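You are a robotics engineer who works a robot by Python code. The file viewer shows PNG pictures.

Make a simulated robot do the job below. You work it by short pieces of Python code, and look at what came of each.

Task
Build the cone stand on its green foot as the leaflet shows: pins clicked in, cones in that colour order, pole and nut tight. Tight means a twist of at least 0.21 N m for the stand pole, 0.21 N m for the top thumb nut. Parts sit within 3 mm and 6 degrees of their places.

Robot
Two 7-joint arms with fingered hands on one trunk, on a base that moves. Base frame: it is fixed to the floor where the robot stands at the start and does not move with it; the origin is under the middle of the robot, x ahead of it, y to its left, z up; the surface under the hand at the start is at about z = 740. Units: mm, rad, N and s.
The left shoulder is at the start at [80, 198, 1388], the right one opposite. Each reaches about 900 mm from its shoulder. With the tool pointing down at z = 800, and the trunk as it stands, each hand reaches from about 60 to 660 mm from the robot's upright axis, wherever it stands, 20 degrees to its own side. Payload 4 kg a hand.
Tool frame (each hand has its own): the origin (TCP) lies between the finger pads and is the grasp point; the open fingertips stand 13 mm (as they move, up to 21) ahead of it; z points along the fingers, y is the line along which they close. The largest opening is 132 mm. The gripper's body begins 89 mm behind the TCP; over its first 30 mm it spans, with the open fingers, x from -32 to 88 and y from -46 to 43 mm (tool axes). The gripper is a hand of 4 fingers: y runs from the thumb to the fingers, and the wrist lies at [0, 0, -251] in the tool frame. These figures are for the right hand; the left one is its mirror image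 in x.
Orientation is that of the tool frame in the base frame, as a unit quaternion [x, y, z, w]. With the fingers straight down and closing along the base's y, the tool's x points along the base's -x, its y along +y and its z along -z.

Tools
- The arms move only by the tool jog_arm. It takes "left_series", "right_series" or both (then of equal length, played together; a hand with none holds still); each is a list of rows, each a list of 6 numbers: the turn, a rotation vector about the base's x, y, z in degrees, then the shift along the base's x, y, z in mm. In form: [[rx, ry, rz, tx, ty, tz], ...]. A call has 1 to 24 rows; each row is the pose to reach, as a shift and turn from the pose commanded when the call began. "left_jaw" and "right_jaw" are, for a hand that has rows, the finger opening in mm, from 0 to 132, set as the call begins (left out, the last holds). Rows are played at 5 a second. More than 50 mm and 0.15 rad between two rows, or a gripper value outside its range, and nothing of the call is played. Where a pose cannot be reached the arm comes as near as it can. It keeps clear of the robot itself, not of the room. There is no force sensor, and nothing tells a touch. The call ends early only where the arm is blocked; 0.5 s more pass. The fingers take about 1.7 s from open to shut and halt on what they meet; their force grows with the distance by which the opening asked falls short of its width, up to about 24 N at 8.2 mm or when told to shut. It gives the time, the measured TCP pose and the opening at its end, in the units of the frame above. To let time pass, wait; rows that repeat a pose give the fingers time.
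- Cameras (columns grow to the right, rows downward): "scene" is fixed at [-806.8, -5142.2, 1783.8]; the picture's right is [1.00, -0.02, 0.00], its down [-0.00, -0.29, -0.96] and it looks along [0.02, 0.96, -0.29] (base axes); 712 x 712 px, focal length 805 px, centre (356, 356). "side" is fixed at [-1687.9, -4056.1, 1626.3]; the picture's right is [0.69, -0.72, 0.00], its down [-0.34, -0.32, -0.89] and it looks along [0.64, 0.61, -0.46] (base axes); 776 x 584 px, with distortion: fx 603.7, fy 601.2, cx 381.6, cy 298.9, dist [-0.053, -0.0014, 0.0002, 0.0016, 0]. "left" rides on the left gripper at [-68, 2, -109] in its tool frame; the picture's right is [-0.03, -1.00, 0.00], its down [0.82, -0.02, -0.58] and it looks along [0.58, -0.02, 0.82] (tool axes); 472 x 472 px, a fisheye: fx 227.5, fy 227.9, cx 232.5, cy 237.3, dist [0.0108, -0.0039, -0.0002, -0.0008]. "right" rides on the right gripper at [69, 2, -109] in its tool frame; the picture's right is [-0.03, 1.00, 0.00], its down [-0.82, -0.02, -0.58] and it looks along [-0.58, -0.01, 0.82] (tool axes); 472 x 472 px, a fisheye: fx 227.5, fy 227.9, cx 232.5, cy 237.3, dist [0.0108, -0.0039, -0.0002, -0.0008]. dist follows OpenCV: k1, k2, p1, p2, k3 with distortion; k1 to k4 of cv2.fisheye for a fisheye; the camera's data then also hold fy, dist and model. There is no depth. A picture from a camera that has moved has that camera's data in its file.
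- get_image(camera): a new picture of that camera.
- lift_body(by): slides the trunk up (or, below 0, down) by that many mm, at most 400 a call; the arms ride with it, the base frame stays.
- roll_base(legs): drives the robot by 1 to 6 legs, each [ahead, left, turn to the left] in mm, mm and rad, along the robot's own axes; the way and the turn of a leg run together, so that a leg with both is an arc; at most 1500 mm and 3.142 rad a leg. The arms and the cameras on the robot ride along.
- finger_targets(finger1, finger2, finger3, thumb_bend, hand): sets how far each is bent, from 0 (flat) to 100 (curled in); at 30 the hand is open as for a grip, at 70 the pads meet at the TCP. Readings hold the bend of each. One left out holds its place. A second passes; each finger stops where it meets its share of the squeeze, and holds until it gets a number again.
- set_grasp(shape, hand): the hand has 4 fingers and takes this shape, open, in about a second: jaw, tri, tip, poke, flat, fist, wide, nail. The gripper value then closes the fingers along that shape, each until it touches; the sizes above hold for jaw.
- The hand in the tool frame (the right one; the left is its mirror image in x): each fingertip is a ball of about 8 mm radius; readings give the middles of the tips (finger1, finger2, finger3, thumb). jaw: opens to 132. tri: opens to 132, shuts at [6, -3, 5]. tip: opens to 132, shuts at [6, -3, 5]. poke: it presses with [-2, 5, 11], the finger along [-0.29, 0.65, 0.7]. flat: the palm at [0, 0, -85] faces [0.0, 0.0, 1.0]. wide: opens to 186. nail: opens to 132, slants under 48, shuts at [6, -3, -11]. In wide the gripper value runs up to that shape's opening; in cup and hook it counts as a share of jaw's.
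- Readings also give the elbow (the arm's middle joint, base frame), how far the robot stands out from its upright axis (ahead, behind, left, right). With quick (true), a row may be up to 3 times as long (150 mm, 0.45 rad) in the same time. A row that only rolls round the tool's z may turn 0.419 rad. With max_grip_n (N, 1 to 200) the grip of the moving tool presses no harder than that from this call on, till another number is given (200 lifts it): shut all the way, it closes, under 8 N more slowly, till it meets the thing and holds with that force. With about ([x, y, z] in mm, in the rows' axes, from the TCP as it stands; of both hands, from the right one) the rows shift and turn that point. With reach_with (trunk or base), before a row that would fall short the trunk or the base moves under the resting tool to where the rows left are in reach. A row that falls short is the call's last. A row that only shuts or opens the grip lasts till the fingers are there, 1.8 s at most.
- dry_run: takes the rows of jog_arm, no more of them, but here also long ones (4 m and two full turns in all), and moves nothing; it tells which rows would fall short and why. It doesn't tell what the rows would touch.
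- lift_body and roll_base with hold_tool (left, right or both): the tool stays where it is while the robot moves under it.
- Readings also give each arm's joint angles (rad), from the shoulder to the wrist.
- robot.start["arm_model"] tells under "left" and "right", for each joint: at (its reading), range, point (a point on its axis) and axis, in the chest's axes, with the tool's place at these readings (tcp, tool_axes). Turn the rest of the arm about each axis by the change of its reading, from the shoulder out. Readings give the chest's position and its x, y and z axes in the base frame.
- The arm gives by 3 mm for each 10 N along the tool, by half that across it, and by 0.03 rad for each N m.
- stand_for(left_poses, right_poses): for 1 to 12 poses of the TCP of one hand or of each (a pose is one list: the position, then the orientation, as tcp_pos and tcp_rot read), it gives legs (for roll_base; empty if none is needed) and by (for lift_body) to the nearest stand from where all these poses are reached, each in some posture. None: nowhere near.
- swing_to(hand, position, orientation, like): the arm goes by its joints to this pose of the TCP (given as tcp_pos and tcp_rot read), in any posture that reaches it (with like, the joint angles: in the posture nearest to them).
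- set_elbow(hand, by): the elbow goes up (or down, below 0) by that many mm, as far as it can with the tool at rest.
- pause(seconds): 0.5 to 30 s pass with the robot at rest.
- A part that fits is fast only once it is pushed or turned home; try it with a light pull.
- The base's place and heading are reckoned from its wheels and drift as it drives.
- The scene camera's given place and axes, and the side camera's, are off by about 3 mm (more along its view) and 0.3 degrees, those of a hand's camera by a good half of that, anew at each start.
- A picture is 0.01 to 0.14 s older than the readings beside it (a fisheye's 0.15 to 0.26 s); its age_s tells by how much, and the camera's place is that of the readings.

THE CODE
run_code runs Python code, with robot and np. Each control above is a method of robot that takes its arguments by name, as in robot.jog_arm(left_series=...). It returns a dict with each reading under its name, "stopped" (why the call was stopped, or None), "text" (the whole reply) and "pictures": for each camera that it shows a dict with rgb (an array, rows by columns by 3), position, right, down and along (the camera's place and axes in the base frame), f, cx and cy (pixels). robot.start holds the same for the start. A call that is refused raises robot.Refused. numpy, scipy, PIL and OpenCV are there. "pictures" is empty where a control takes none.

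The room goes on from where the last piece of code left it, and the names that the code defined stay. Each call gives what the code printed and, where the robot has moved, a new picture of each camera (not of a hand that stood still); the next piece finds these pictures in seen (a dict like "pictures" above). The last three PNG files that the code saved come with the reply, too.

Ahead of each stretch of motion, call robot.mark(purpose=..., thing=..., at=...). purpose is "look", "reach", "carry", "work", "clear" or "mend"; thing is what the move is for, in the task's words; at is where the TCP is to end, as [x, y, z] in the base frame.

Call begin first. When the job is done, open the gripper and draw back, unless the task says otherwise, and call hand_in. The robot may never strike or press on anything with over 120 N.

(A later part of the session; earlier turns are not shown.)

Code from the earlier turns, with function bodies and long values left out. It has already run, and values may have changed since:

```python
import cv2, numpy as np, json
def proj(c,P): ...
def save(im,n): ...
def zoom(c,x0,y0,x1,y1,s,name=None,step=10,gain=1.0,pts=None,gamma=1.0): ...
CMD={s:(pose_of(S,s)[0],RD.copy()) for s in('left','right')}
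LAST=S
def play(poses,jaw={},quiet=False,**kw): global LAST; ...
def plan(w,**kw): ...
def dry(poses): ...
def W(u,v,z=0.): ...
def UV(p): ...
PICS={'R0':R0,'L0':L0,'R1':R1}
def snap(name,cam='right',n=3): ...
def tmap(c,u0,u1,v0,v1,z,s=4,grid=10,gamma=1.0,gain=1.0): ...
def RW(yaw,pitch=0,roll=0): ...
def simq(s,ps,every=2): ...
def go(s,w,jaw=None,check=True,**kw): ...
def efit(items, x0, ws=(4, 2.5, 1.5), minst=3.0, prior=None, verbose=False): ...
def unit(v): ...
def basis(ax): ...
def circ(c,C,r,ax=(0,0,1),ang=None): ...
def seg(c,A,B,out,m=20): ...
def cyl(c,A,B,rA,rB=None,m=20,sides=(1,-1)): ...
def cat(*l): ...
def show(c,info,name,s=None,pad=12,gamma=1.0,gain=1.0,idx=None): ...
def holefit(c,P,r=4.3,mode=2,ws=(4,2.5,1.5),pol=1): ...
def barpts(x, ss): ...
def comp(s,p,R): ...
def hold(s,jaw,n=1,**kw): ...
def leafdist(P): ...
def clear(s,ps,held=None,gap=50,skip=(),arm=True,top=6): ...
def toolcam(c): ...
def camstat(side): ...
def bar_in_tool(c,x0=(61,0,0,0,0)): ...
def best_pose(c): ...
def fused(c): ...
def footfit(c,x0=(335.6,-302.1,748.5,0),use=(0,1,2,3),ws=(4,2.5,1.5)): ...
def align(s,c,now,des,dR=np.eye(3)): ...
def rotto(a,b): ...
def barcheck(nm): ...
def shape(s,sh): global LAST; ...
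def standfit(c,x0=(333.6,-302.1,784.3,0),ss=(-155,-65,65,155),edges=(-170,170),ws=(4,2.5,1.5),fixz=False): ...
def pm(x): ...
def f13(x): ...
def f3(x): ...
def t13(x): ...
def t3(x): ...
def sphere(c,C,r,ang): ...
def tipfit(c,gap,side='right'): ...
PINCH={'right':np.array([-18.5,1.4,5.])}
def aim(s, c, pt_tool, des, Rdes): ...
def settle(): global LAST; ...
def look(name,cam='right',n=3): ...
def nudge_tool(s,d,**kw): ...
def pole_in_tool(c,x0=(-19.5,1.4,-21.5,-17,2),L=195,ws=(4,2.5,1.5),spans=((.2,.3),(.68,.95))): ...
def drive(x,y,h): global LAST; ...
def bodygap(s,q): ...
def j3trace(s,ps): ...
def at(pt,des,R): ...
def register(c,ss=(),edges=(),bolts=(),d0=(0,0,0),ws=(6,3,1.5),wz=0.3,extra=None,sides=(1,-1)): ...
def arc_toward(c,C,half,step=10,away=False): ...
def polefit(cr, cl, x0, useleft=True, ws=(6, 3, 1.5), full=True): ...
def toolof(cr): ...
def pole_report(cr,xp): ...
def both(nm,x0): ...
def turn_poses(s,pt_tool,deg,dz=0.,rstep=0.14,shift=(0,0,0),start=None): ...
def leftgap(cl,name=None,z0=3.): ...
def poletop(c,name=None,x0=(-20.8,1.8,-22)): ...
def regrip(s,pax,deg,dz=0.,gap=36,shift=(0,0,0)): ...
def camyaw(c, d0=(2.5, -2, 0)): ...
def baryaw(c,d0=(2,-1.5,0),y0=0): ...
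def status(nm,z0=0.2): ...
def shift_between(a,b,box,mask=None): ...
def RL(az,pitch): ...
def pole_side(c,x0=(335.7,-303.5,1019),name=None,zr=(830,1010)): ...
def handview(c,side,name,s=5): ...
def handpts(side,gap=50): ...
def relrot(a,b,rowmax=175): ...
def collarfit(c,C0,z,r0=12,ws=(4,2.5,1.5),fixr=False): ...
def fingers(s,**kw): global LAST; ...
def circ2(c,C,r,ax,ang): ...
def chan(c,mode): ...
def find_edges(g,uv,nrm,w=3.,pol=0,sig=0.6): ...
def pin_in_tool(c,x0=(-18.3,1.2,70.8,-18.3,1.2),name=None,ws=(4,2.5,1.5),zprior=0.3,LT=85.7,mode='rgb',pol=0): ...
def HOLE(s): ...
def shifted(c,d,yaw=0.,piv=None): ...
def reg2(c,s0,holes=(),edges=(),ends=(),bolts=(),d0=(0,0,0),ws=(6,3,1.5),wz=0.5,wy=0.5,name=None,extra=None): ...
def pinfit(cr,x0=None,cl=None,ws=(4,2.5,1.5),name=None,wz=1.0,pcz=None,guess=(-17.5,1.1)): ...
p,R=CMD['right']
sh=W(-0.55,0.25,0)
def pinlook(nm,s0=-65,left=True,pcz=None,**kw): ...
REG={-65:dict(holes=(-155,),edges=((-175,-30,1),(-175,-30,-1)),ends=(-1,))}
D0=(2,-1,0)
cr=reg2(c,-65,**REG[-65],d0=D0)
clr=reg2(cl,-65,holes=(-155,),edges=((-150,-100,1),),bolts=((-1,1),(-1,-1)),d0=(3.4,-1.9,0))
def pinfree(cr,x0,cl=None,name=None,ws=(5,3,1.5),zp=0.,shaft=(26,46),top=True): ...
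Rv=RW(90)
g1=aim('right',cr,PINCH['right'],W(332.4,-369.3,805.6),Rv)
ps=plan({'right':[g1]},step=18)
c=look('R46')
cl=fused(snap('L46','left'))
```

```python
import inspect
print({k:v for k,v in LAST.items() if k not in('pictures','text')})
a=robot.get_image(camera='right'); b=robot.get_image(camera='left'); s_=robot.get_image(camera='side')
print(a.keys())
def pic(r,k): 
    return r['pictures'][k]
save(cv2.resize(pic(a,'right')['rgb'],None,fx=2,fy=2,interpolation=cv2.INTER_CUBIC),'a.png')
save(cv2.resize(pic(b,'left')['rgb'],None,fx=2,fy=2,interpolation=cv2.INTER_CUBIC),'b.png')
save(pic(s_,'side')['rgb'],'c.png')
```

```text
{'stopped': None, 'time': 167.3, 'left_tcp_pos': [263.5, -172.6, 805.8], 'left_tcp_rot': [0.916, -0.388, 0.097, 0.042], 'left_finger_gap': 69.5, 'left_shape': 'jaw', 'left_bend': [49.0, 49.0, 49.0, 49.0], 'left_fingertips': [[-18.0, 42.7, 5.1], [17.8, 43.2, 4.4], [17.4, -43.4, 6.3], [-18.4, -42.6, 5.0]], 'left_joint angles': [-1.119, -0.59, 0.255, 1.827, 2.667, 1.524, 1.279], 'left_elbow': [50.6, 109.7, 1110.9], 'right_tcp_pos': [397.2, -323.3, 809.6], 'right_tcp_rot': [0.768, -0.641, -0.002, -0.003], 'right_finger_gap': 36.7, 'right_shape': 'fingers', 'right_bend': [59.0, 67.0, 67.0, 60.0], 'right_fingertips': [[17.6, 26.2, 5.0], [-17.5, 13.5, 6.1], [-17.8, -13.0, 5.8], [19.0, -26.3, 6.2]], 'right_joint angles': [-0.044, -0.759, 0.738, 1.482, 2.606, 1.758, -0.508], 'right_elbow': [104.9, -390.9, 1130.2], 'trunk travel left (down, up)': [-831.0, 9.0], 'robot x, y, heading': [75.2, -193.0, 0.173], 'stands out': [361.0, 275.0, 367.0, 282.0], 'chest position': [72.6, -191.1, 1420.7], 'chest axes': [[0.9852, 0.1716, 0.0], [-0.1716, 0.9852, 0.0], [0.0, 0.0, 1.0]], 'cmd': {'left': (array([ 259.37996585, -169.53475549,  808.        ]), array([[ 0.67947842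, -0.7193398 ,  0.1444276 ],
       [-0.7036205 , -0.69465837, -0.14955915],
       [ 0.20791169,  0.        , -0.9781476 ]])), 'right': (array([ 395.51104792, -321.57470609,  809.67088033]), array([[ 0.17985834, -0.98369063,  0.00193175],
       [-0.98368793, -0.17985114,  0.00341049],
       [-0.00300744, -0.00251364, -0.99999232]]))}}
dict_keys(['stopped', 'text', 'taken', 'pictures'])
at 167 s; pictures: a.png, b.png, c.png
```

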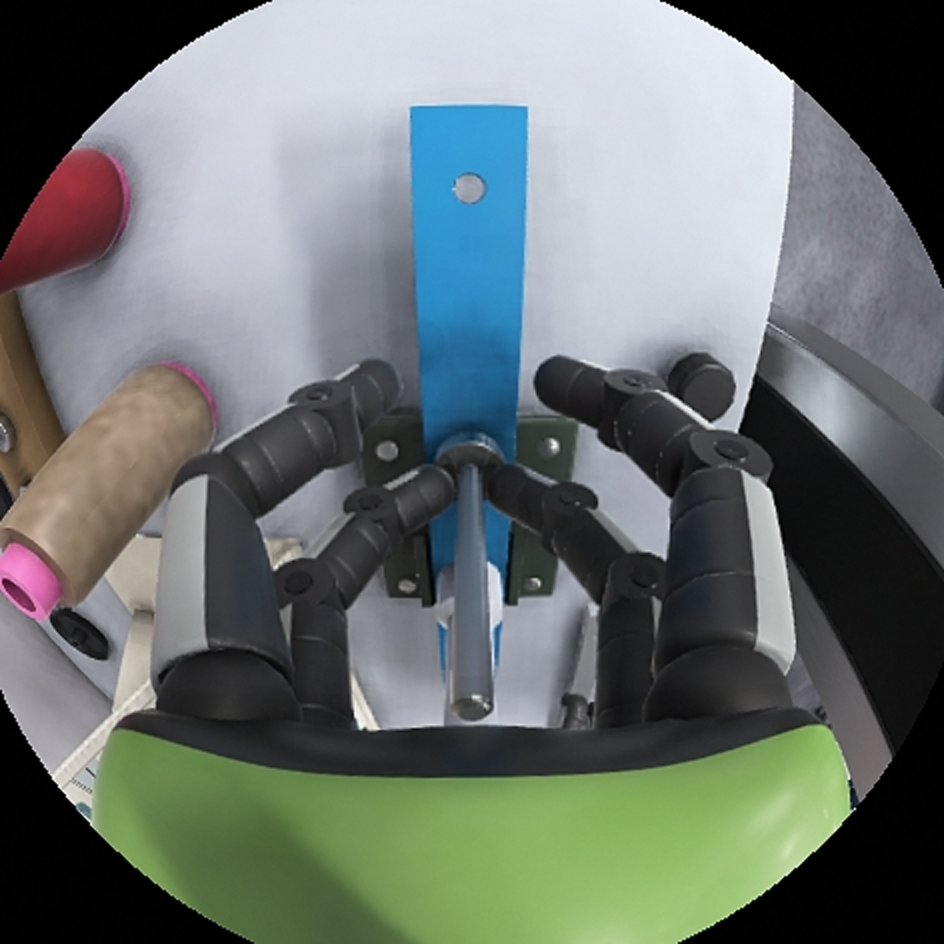

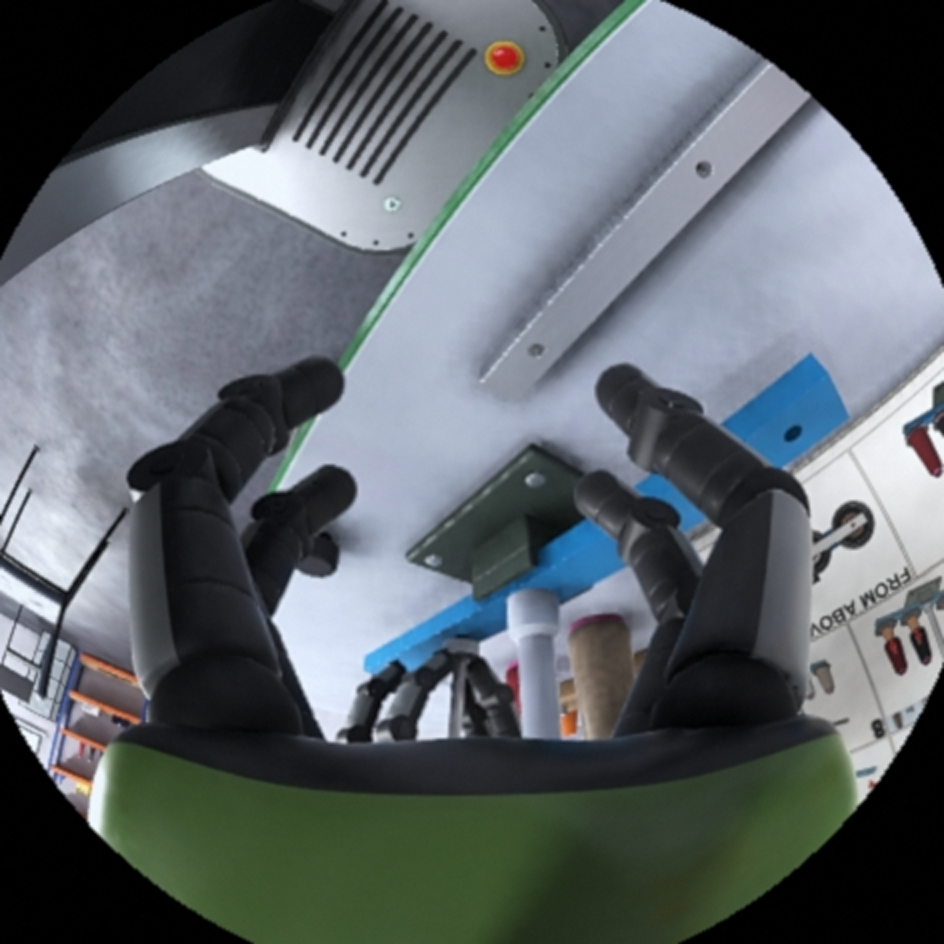

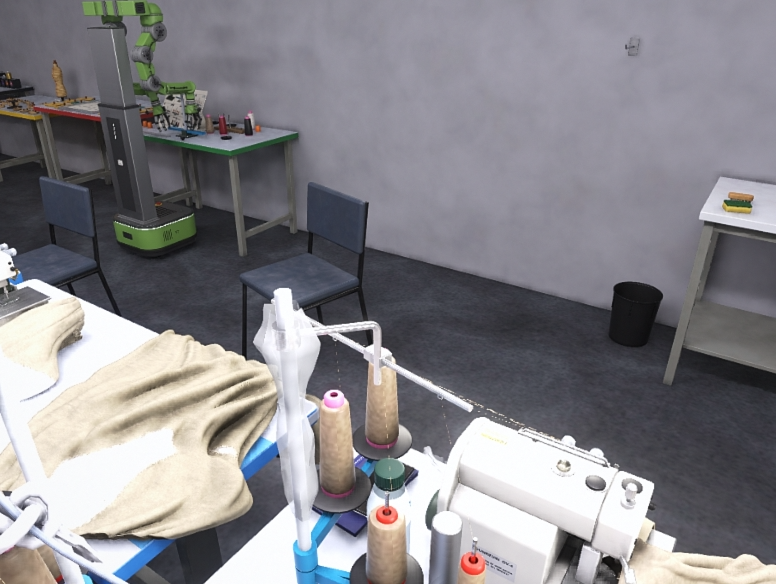

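```python
c=fused(snap('Rp1x','right')); print(np.round(UV(c['tp']),1))
cr=reg2(c,-65,**REG[-65],d0=D0)
print('tool canon',np.round(UV(cr['tp']),2),'pinch',np.round(UV(cr['tp']+cr['tR']@np.array(PINCH['right'])),2))
cl=fused(snap('Lp1x','left')); clr=reg2(cl,-65,holes=(),edges=((-150,-100,1),),bolts=((-1,1),(-1,-1)),d0=(3.4,-1.9,0))
A,d=pinfree(cr,[332.4,-368,792.9,332.4,-374.5],cl=clr,name='a.png',shaft=(30,60))
zoom(c,195,195,275,265,12,'b.png',gamma=0.7); zoom(cl,195,300,275,372,12,'c.png',gamma=0.7);
```

```text
[ 335.4 -387.4  810.3]
reg right [ 1.7  -0.19 -0.77  0.18] rms 0.15 [30, 70]
tool canon [ 333.61 -387.18  811.11] pinch [ 332.17 -368.65  806.23]
reg left [ 2.44 -3.56 -0.52 -0.83] rms 0.37 [5, 24]
pin collar [ 332.48 -364.7   793.52] tilt deg [-0.19 -7.05] rms 0.56 [18, 19, 15, 29]
at 167 s; pictures: a.png, b.png, c.png
```

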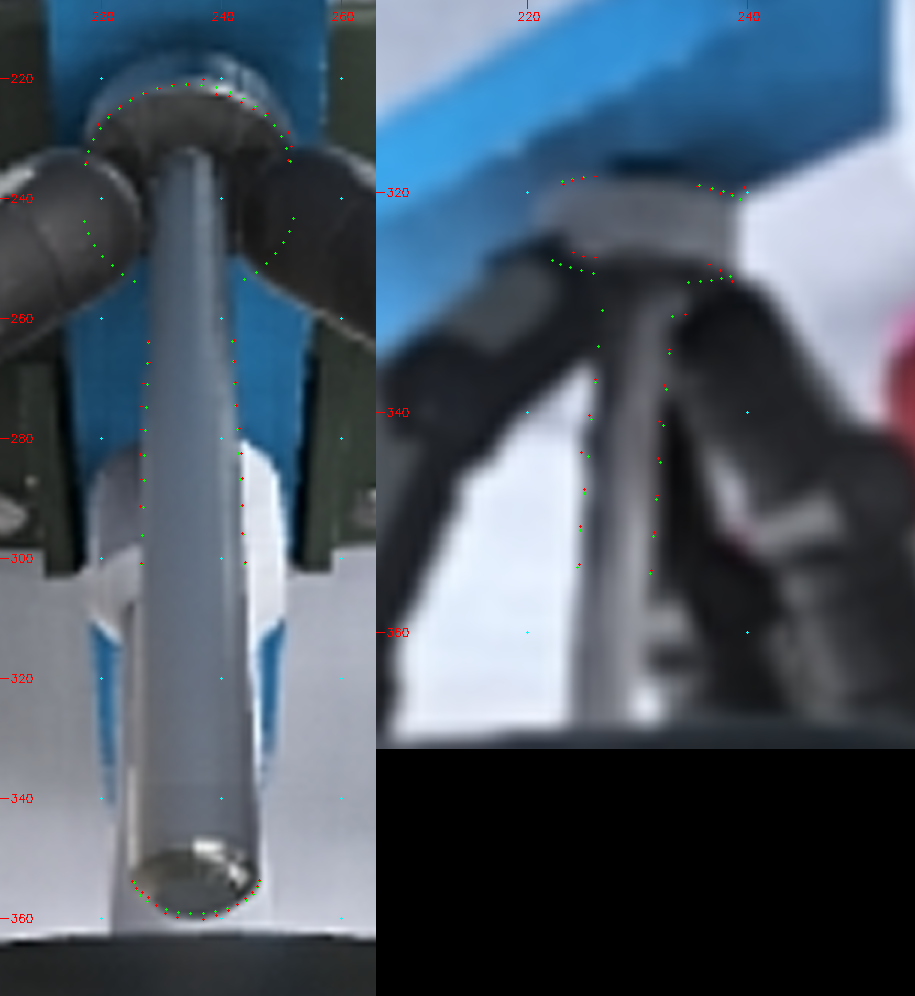

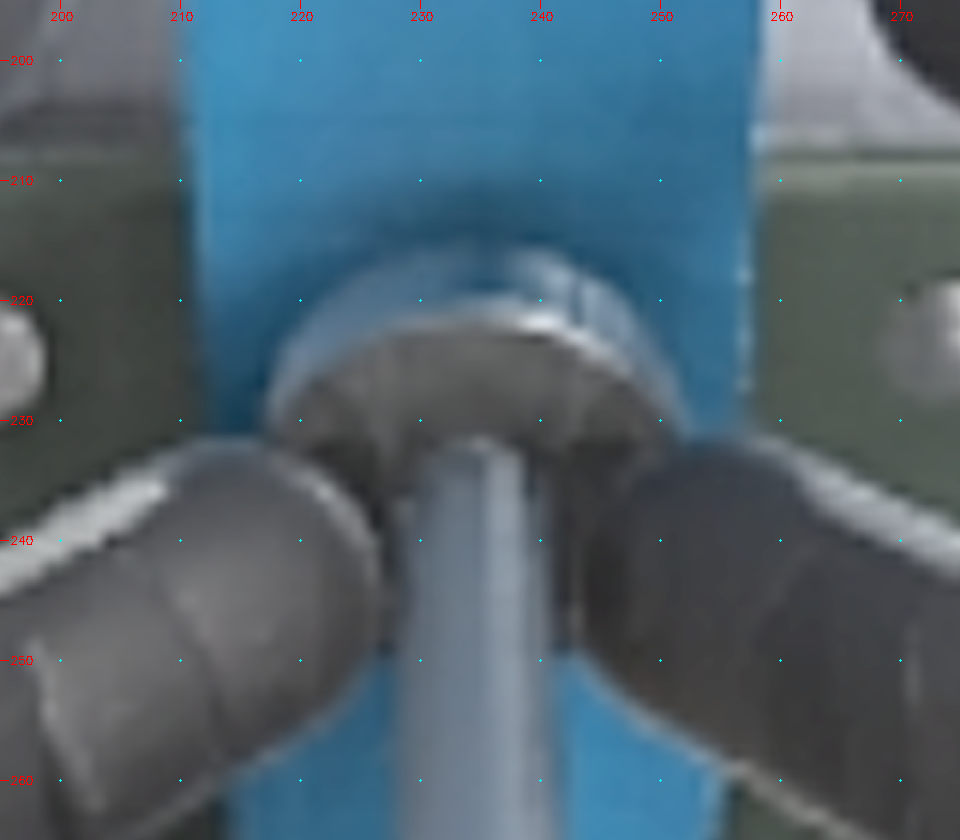

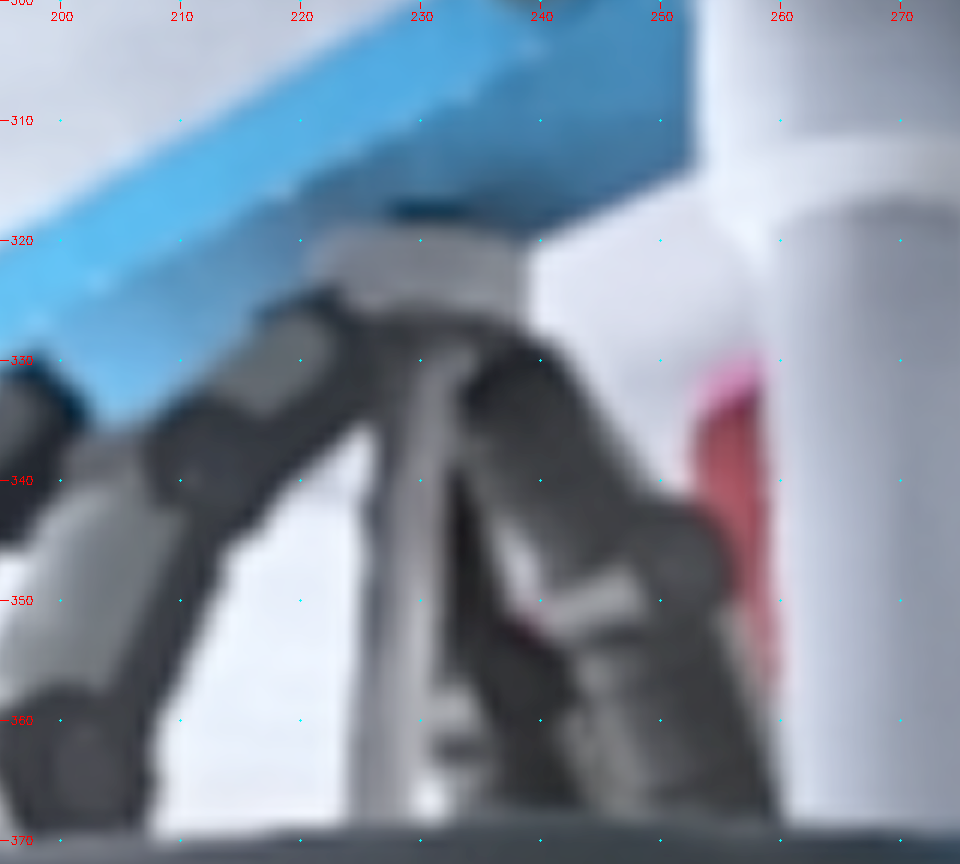

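```python
for x0 in([332.4,-369,792.0,332.4,-374.5],[332.4,-368,790.5,332.4,-372.5]):
    A,d=pinfree(cr,x0,cl=clr,name='a.png',shaft=(30,60),ws=(2.5,2,1.5))
```

```text
pin collar [ 332.57 -366.76  789.57] tilt deg [-0.34 -3.64] rms 0.48 [25, 19, 11, 22]
pin collar [ 332.57 -366.71  789.44] tilt deg [-0.34 -3.61] rms 0.47 [24, 19, 10, 23]
at 167 s; pictures: a.png
```

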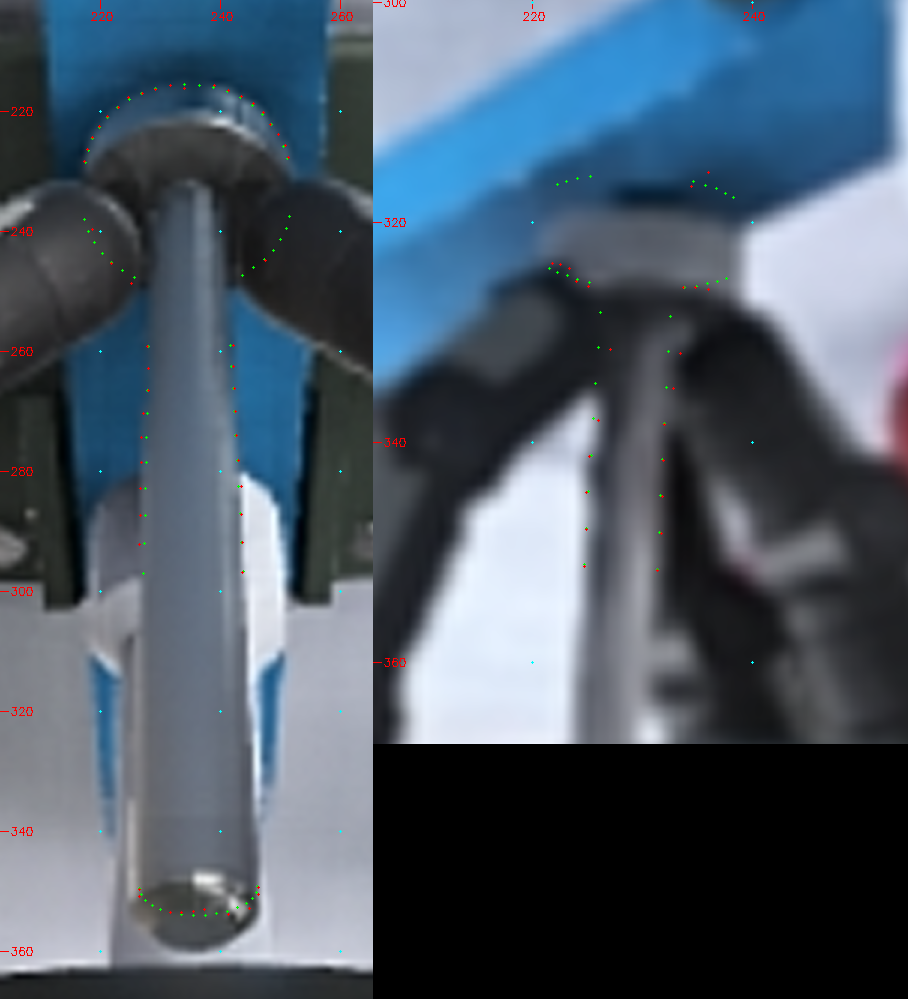

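```python
p,R=CMD['right']
robot.mark(purpose='work',thing='press pin 1 home in the blue bar',at=[float(x) for x in p+W(0,1.5,-10)])
r=go('right',[(p+W(0.2,1.0,2.2),R)],check=False)
c=look('Rp1y'); cr=reg2(c,-65,**REG[-65],d0=D0)
print('tips',LAST['right_fingertips'],'pinch',np.round(UV(cr['tp']+cr['tR']@np.array(PINCH['right'])),2))
cl=fused(snap('Lp1y','left'))
save(np.hstack([zoom(c,205,200,265,370,5,gamma=0.7),zoom(cl,195,285,275,370,10,gamma=0.7)]),'a.png')
```

```text
t 168.0 stopped None {}
right p [ 397.6 -322.2  811.2] err [ 2.1 -1.6 -0.7] rot err deg [ 0.13  0.14 -0.06] gap 36.7 q [-0.051, -0.759, 0.74, 1.484, 2.602, 1.761, -0.503] elbow [104.9, -390.9, 1130.2]
chest [73.0, -192.1, 1421.7] base [75.2, -193.0, 0.173]
UV [ 335.6 -386.3  811.2] tips [[17.6, 26.2, 5.0], [-17.5, 13.5, 6.1], [-17.8, -13.0, 5.8], [19.0, -26.3, 6.2]] bend [59.0, 67.0, 67.0, 60.0]
reg right [ 2.16  0.52 -0.55  0.15] rms 0.15 [30, 70]
tips [[17.6, 26.2, 5.0], [-17.5, 13.5, 6.1], [-17.8, -13.0, 5.8], [19.0, -26.3, 6.2]] pinch [ 332.22 -367.92  806.62]
at 168 s; pictures: scene, side, a.png
```

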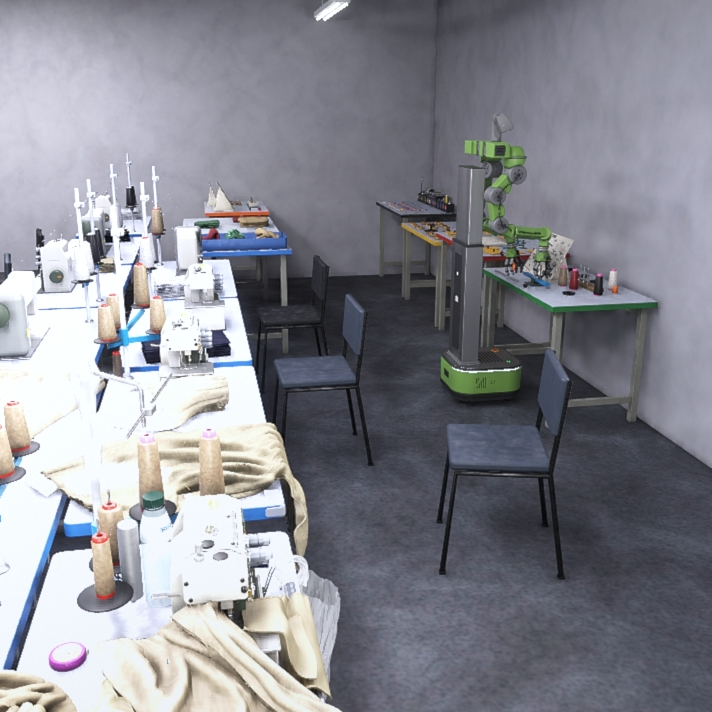

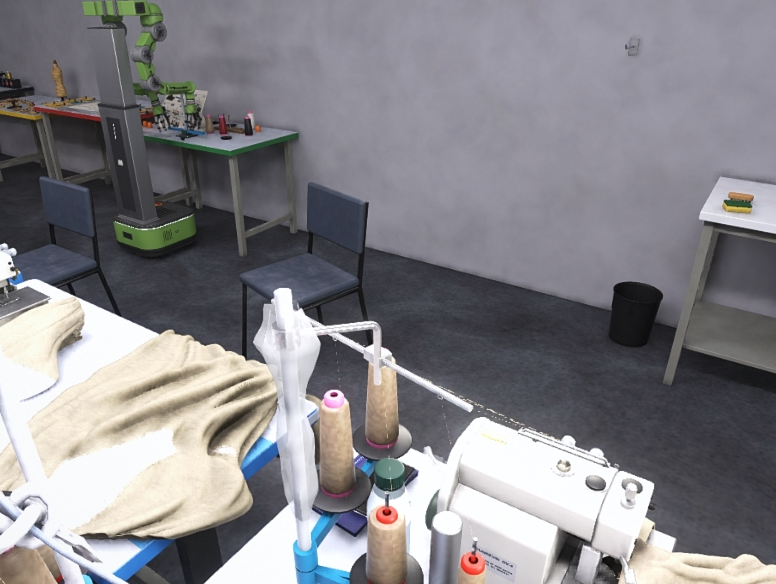

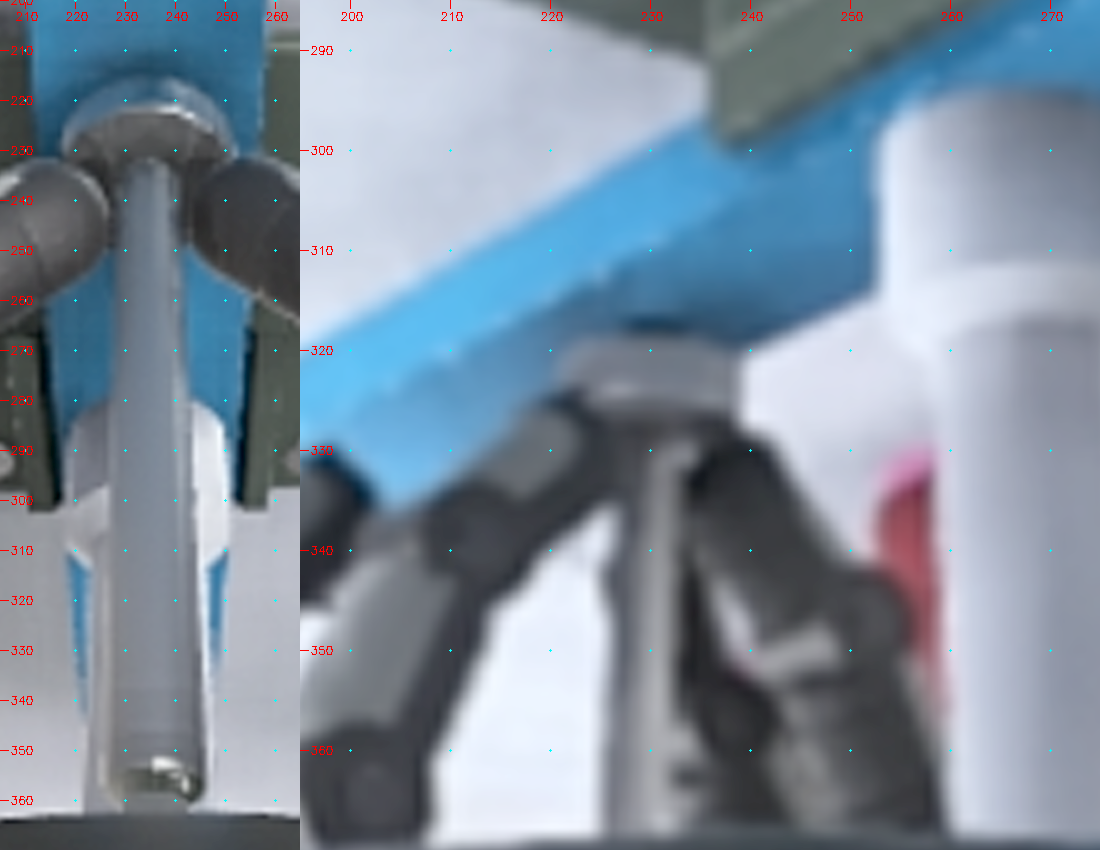

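```python
p,R=CMD['right']; P_before=(p,R)
r=play({'right':[(p+W(0.1,0.3,-4),R),(p+W(0.1,0.6,-8),R),(p+W(0.1,0.7,-12),R)]})
c=look('Rp1z'); cr=reg2(c,-65,**REG[-65],d0=D0)
print('tips',LAST['right_fingertips'],'pinch',np.round(UV(cr['tp']+cr['tR']@np.array(PINCH['right'])),2),'zerr',c['tp'][2]-CMD['right'][0][2])
cl=fused(snap('Lp1z','left'))
save(np.hstack([zoom(c,205,200,265,370,5,gamma=0.7),zoom(cl,195,285,275,370,10,gamma=0.7)]),'a.png')
```

```text
t 169.3 stopped None {}
right p [ 397.7 -321.9  804.7] err [ 2.2 -2.1  4.8] rot err deg [ 0.46  0.01 -0.06] gap 36.7 q [-0.045, -0.742, 0.724, 1.466, 2.618, 1.738, -0.499] elbow [109.2, -388.4, 1130.4]
chest [71.9, -191.3, 1421.8] base [75.2, -193.0, 0.173]
reg right [ 1.4  -0.2  -0.92  0.22] rms 0.15 [30, 71]
tips [[17.6, 26.2, 5.0], [-18.1, 14.5, 6.0], [-18.3, -11.9, 5.9], [19.0, -26.3, 6.2]] pinch [ 333.07 -366.72  801.04] zerr 5.037204813937706
at 170 s; pictures: scene, right, side, a.png
```

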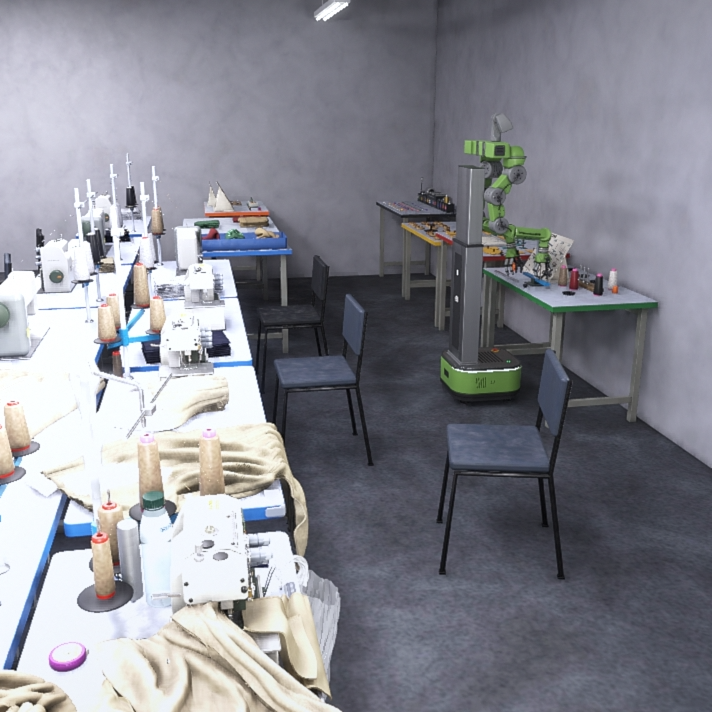

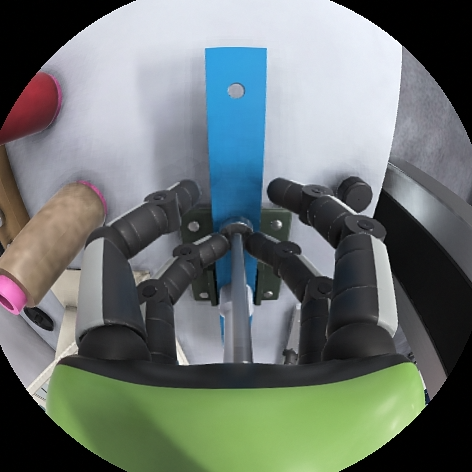

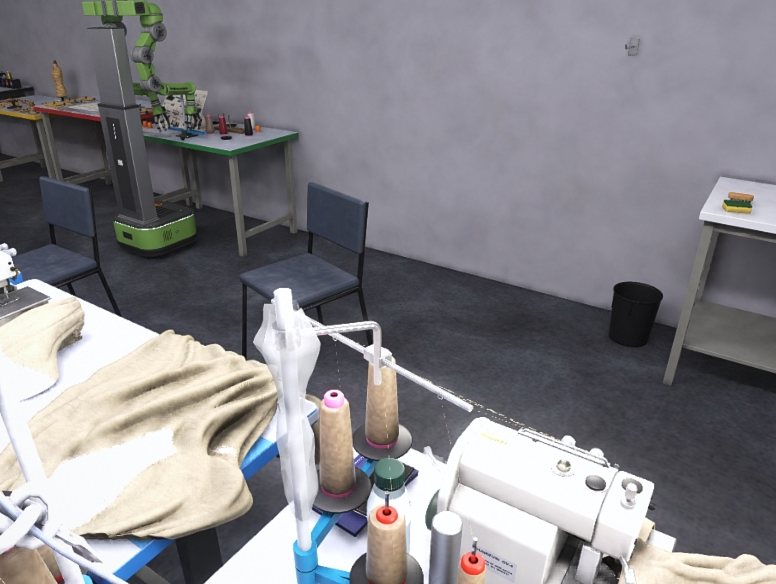

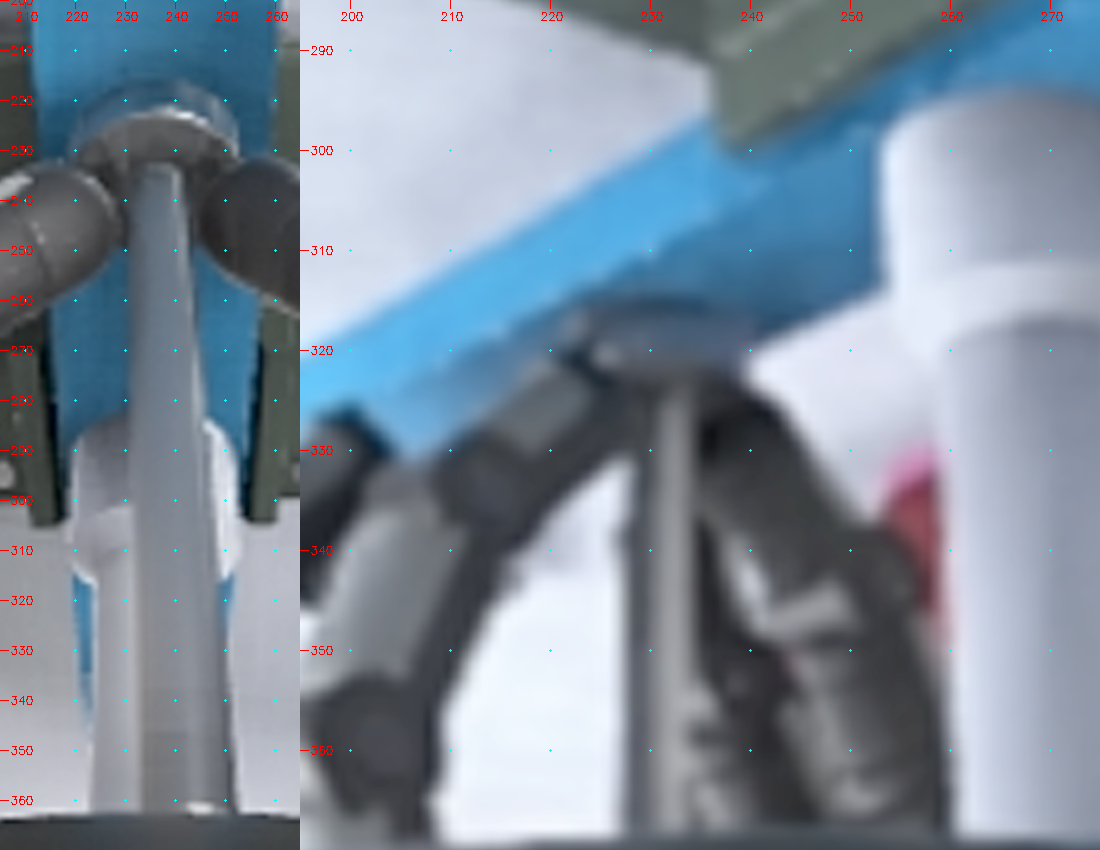

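```python
clr=reg2(cl,-65,holes=(),edges=((-150,-100,1),),bolts=((-1,1),(-1,-1)),d0=(3.4,-1.9,0))
def seatshow(cs,s,name,dz=0,sc=(9,13)):
    H=HOLE(s); ims=[]
    for c_,k in zip(cs,sc):
        pts=np.vstack([circ(c_,H+[0,0,dz],12,ang=np.arange(0,360,10))[0],circ(c_,H+[0,0,6+dz],12,ang=np.arange(0,360,10))[0],cyl(c_,H+[0,0,6+dz],H+[0,0,60+dz],4,m=12)[0]])
        m=proj(c_,H+[0,0,10]); ims.append(zoom(c_,m[0]-28,m[1]-28,m[0]+28,m[1]+42,k,pts=pts,gamma=0.7,step=20))
    Hh=max(m.shape[0] for m in ims); save(np.hstack([np.pad(m,((0,Hh-m.shape[0]),(0,0),(0,0))) for m in ims]),name)
seatshow([cr,clr],-65,'a.png')
A,d=pinfree(cr,[332.4,-367.1,787.8,332.4,-367.1],cl=clr,name='b.png',shaft=(30,60),ws=(2.5,2,1.5),top=False)
```

```text
reg left [ 1.62 -1.94  0.44 -0.28] rms 0.27 [0, 24]
pin collar [ 332.3  -366.44  786.4 ] tilt deg [-1.31  1.58] rms 0.41 [23, 20, 26]
at 170 s; pictures: a.png, b.png
```

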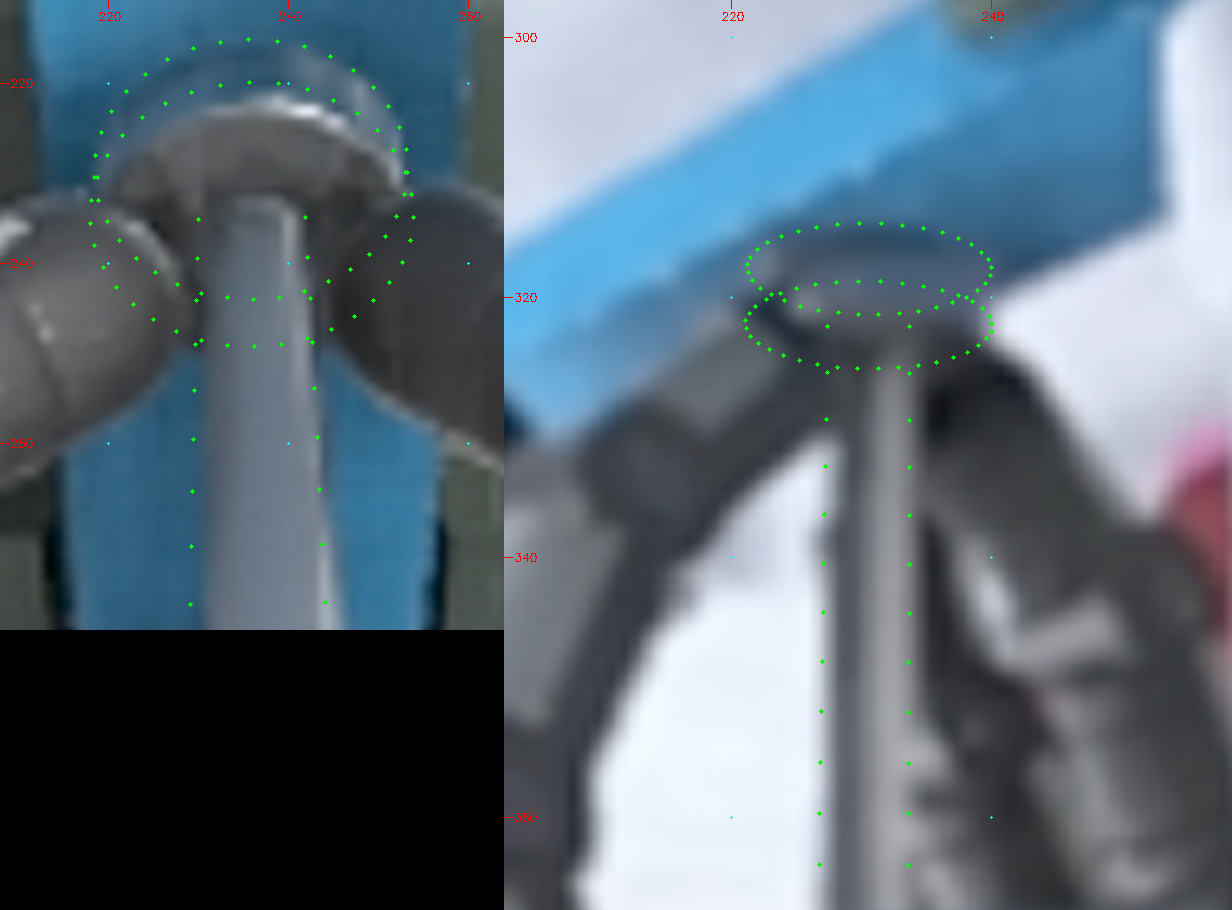

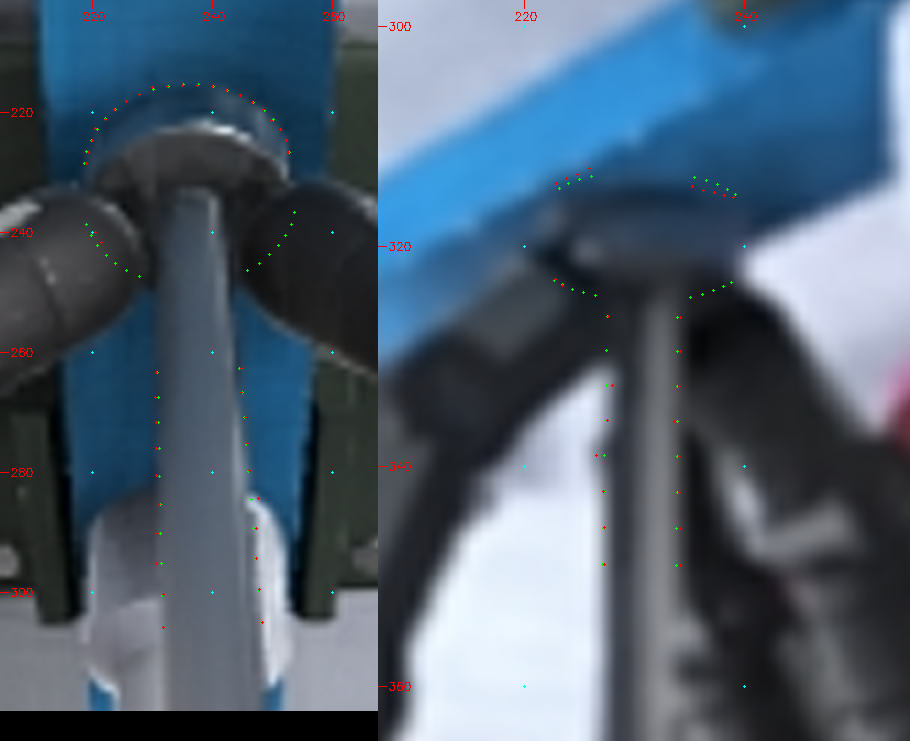

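```python
p,R=CMD['right']
r=play({'right':[(p+W(-0.2,-0.2,-3),R),(p+W(-0.4,-0.3,-6),R)]})
c=look('Rp1w'); cr=reg2(c,-65,**REG[-65],d0=D0)
print('tips',LAST['right_fingertips'],'pinch',np.round(UV(cr['tp']+cr['tR']@np.array(PINCH['right'])),2),'zerr',c['tp'][2]-CMD['right'][0][2])
cl=fused(snap('Lp1w','left')); clr=reg2(cl,-65,holes=(),edges=((-150,-100,1),),bolts=((-1,1),(-1,-1)),d0=(3.4,-1.9,0))
seatshow([cr,clr],-65,'a.png')
A,d=pinfree(cr,[332.4,-367.1,787.3,332.4,-367.1],cl=clr,shaft=(30,60),ws=(2.5,2,1.5),top=False)
save(np.hstack([zoom(PICS[k],205,295,255,350,8,gamma=0.7) for k in('Lp1y','Lp1z','Lp1w')]),'b.png')
```

```text
t 170.6 stopped None {}
right p [ 399.  -321.7  803.8] err [ 3.8 -1.5  9.9] rot err deg [ 0.89 -0.2   0.03] gap 36.7 q [-0.038, -0.737, 0.719, 1.463, 2.628, 1.73, -0.504] elbow [107.6, -389.1, 1133.0]
chest [70.7, -190.4, 1421.1] base [75.2, -193.0, 0.173]
reg right [ 2.72  0.   -0.77  0.26] rms 0.2 [30, 71]
tips [[17.6, 26.2, 5.0], [-17.6, 14.5, 4.9], [-18.4, -11.9, 4.8], [19.0, -26.3, 6.2]] pinch [ 333.31 -366.85  800.37] zerr 10.374546017844182
reg left [ 0.76 -1.41  1.44 -0.03] rms 0.32 [0, 24]
pin collar [ 332.43 -366.14  785.95] tilt deg [-0.21  1.08] rms 0.36 [25, 20, 27]
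at 171 s; pictures: scene, side, a.png, b.png
```

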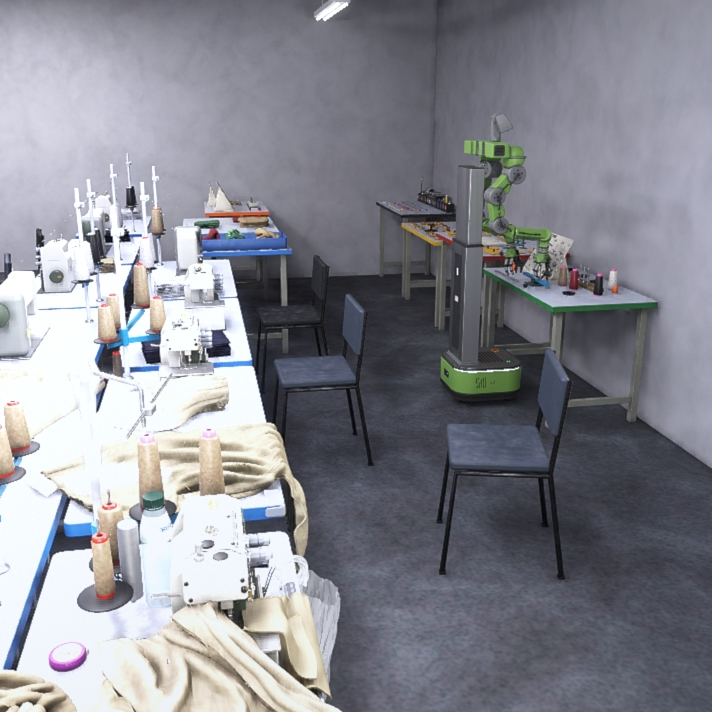

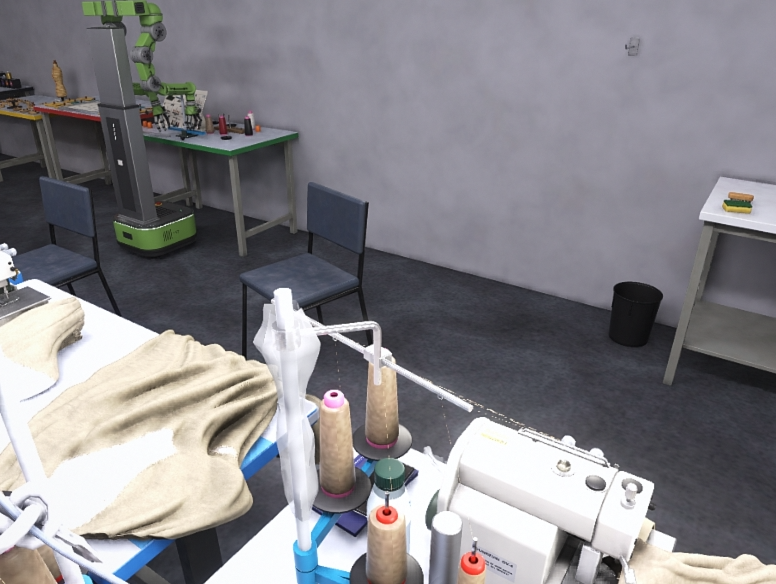

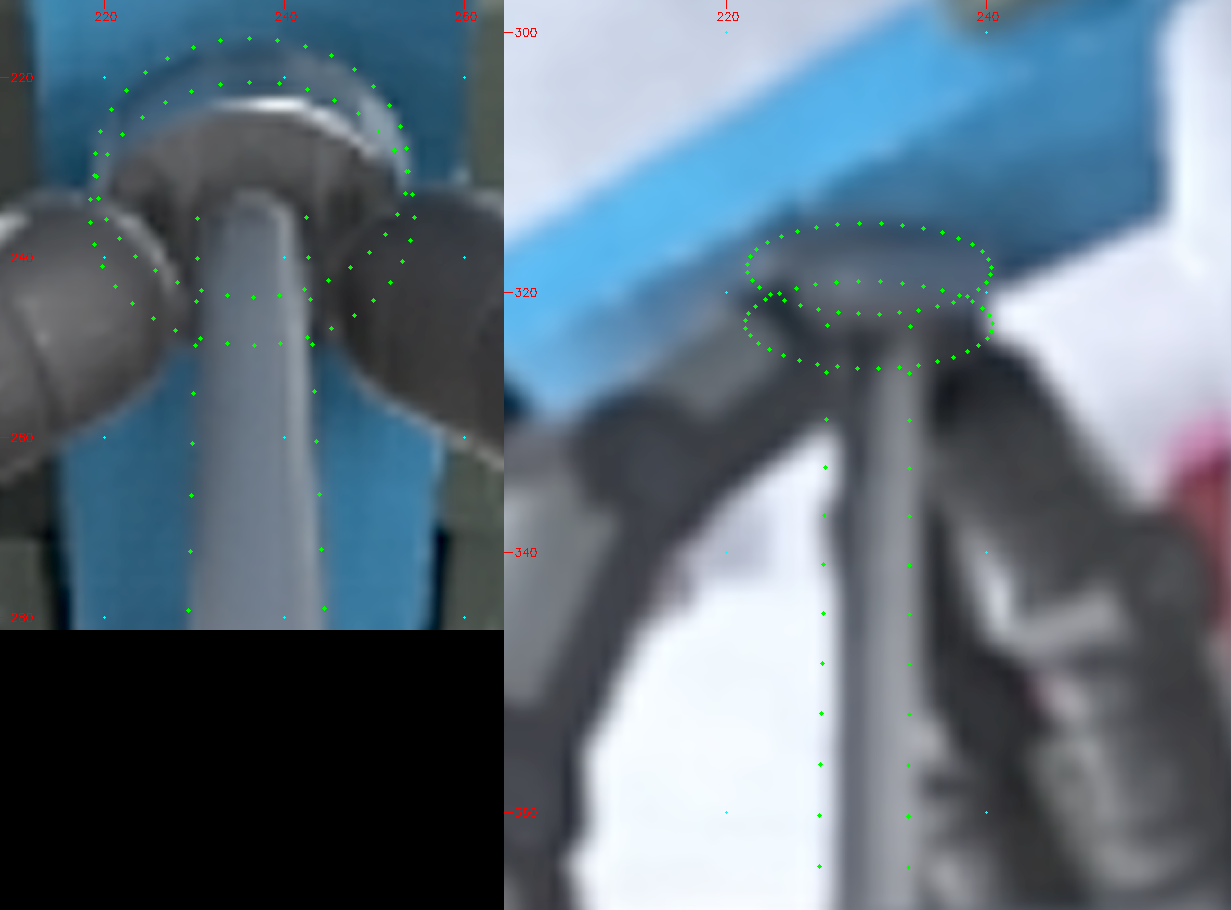

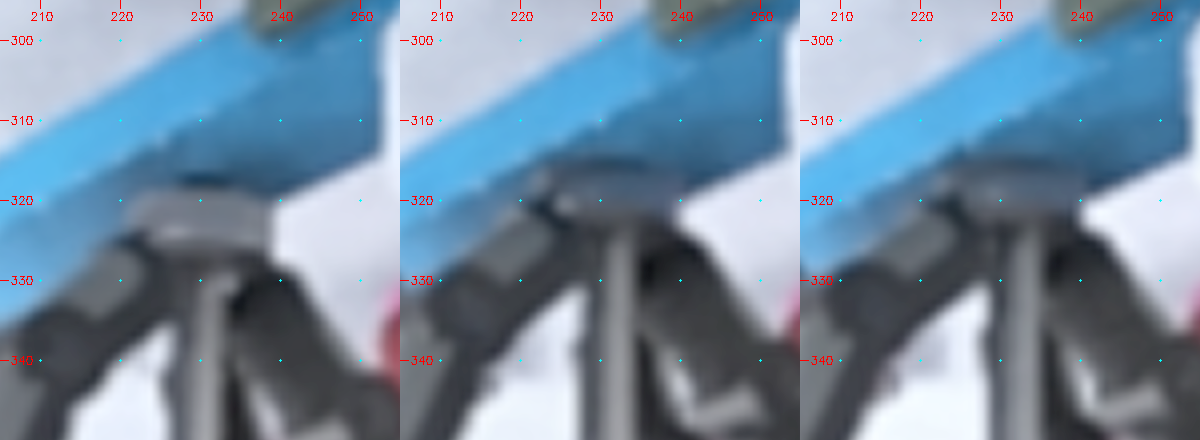

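```python
p,R=CMD['right']
robot.mark(purpose='work',thing='light pull on pin 1',at=[float(x) for x in p+[0,0,18]])
r=play({'right':[(p+W(0,0,8),R),(p+W(0,0,15),R)]})
fingers('right',finger2=69.5,finger3=69.5)
c0=fused(snap('Rp1a','right')); cl0=snap('Lp1a','left')
p,R=CMD['right']
r=play({'right':[(p+W(0,0,3),R)]})
c=look('Rp1b'); cr=reg2(c,-65,**REG[-65],d0=D0); cr0=reg2(c0,-65,**REG[-65],d0=D0)
for k in(cr0,cr): print('pinch',np.round(UV(k['tp']+k['tR']@np.array(PINCH['right'])),2))
print(LAST['right_fingertips'])
cl=fused(snap('Lp1b','left')); clr=reg2(cl,-65,holes=(),edges=((-150,-100,1),),bolts=((-1,1),(-1,-1)),d0=(3.4,-1.9,0))
seatshow([cr,clr],-65,'a.png')
save(np.hstack([zoom(PICS[k],205,295,255,350,8,gamma=0.7) for k in('Lp1w','Lp1a','Lp1b')]),'b.png')
```

```text
t 172.1 stopped None {}
right p [ 397.9 -324.3  807.9] err [ 2.7 -4.1 -1. ] rot err deg [ 0.05  0.05 -0.06] gap 36.7 q [-0.051, -0.752, 0.73, 1.478, 2.606, 1.751, -0.497] elbow [108.9, -390.8, 1132.0]
chest [74.5, -192.4, 1421.1] base [75.3, -192.9, 0.173]
t 173.8 tips [[17.6, 26.2, 5.0], [-17.0, 9.4, 5.1], [-18.0, -10.2, 5.7], [19.0, -26.3, 6.2]] [59.0, 69.0, 69.0, 60.0] None
t 174.6 stopped None {}
right p [ 397.2 -322.5  811.1] err [ 2.  -2.3 -0.8] rot err deg [ 0.05  0.05 -0.06] gap 36.7 q [-0.056, -0.759, 0.738, 1.487, 2.601, 1.763, -0.499] elbow [108.4, -392.8, 1131.3]
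chest [74.9, -192.5, 1421.2] base [75.2, -193.0, 0.173]
reg right [ 1.76 -0.11 -0.36  0.24] rms 0.14 [30, 70]
reg right [ 1.71 -0.98 -0.9   0.26] rms 0.17 [30, 70]
pinch [ 332.55 -367.94  804.15]
pinch [ 332.32 -367.16  807.42]
[[17.6, 26.2, 5.0], [-17.0, 9.4, 5.1], [-19.0, -9.7, 6.1], [19.0, -26.3, 6.2]]
reg left [ 1.07 -0.89  1.73 -0.07] rms 0.44 [9, 24]
at 175 s; pictures: scene, right, side, a.png, b.png
```

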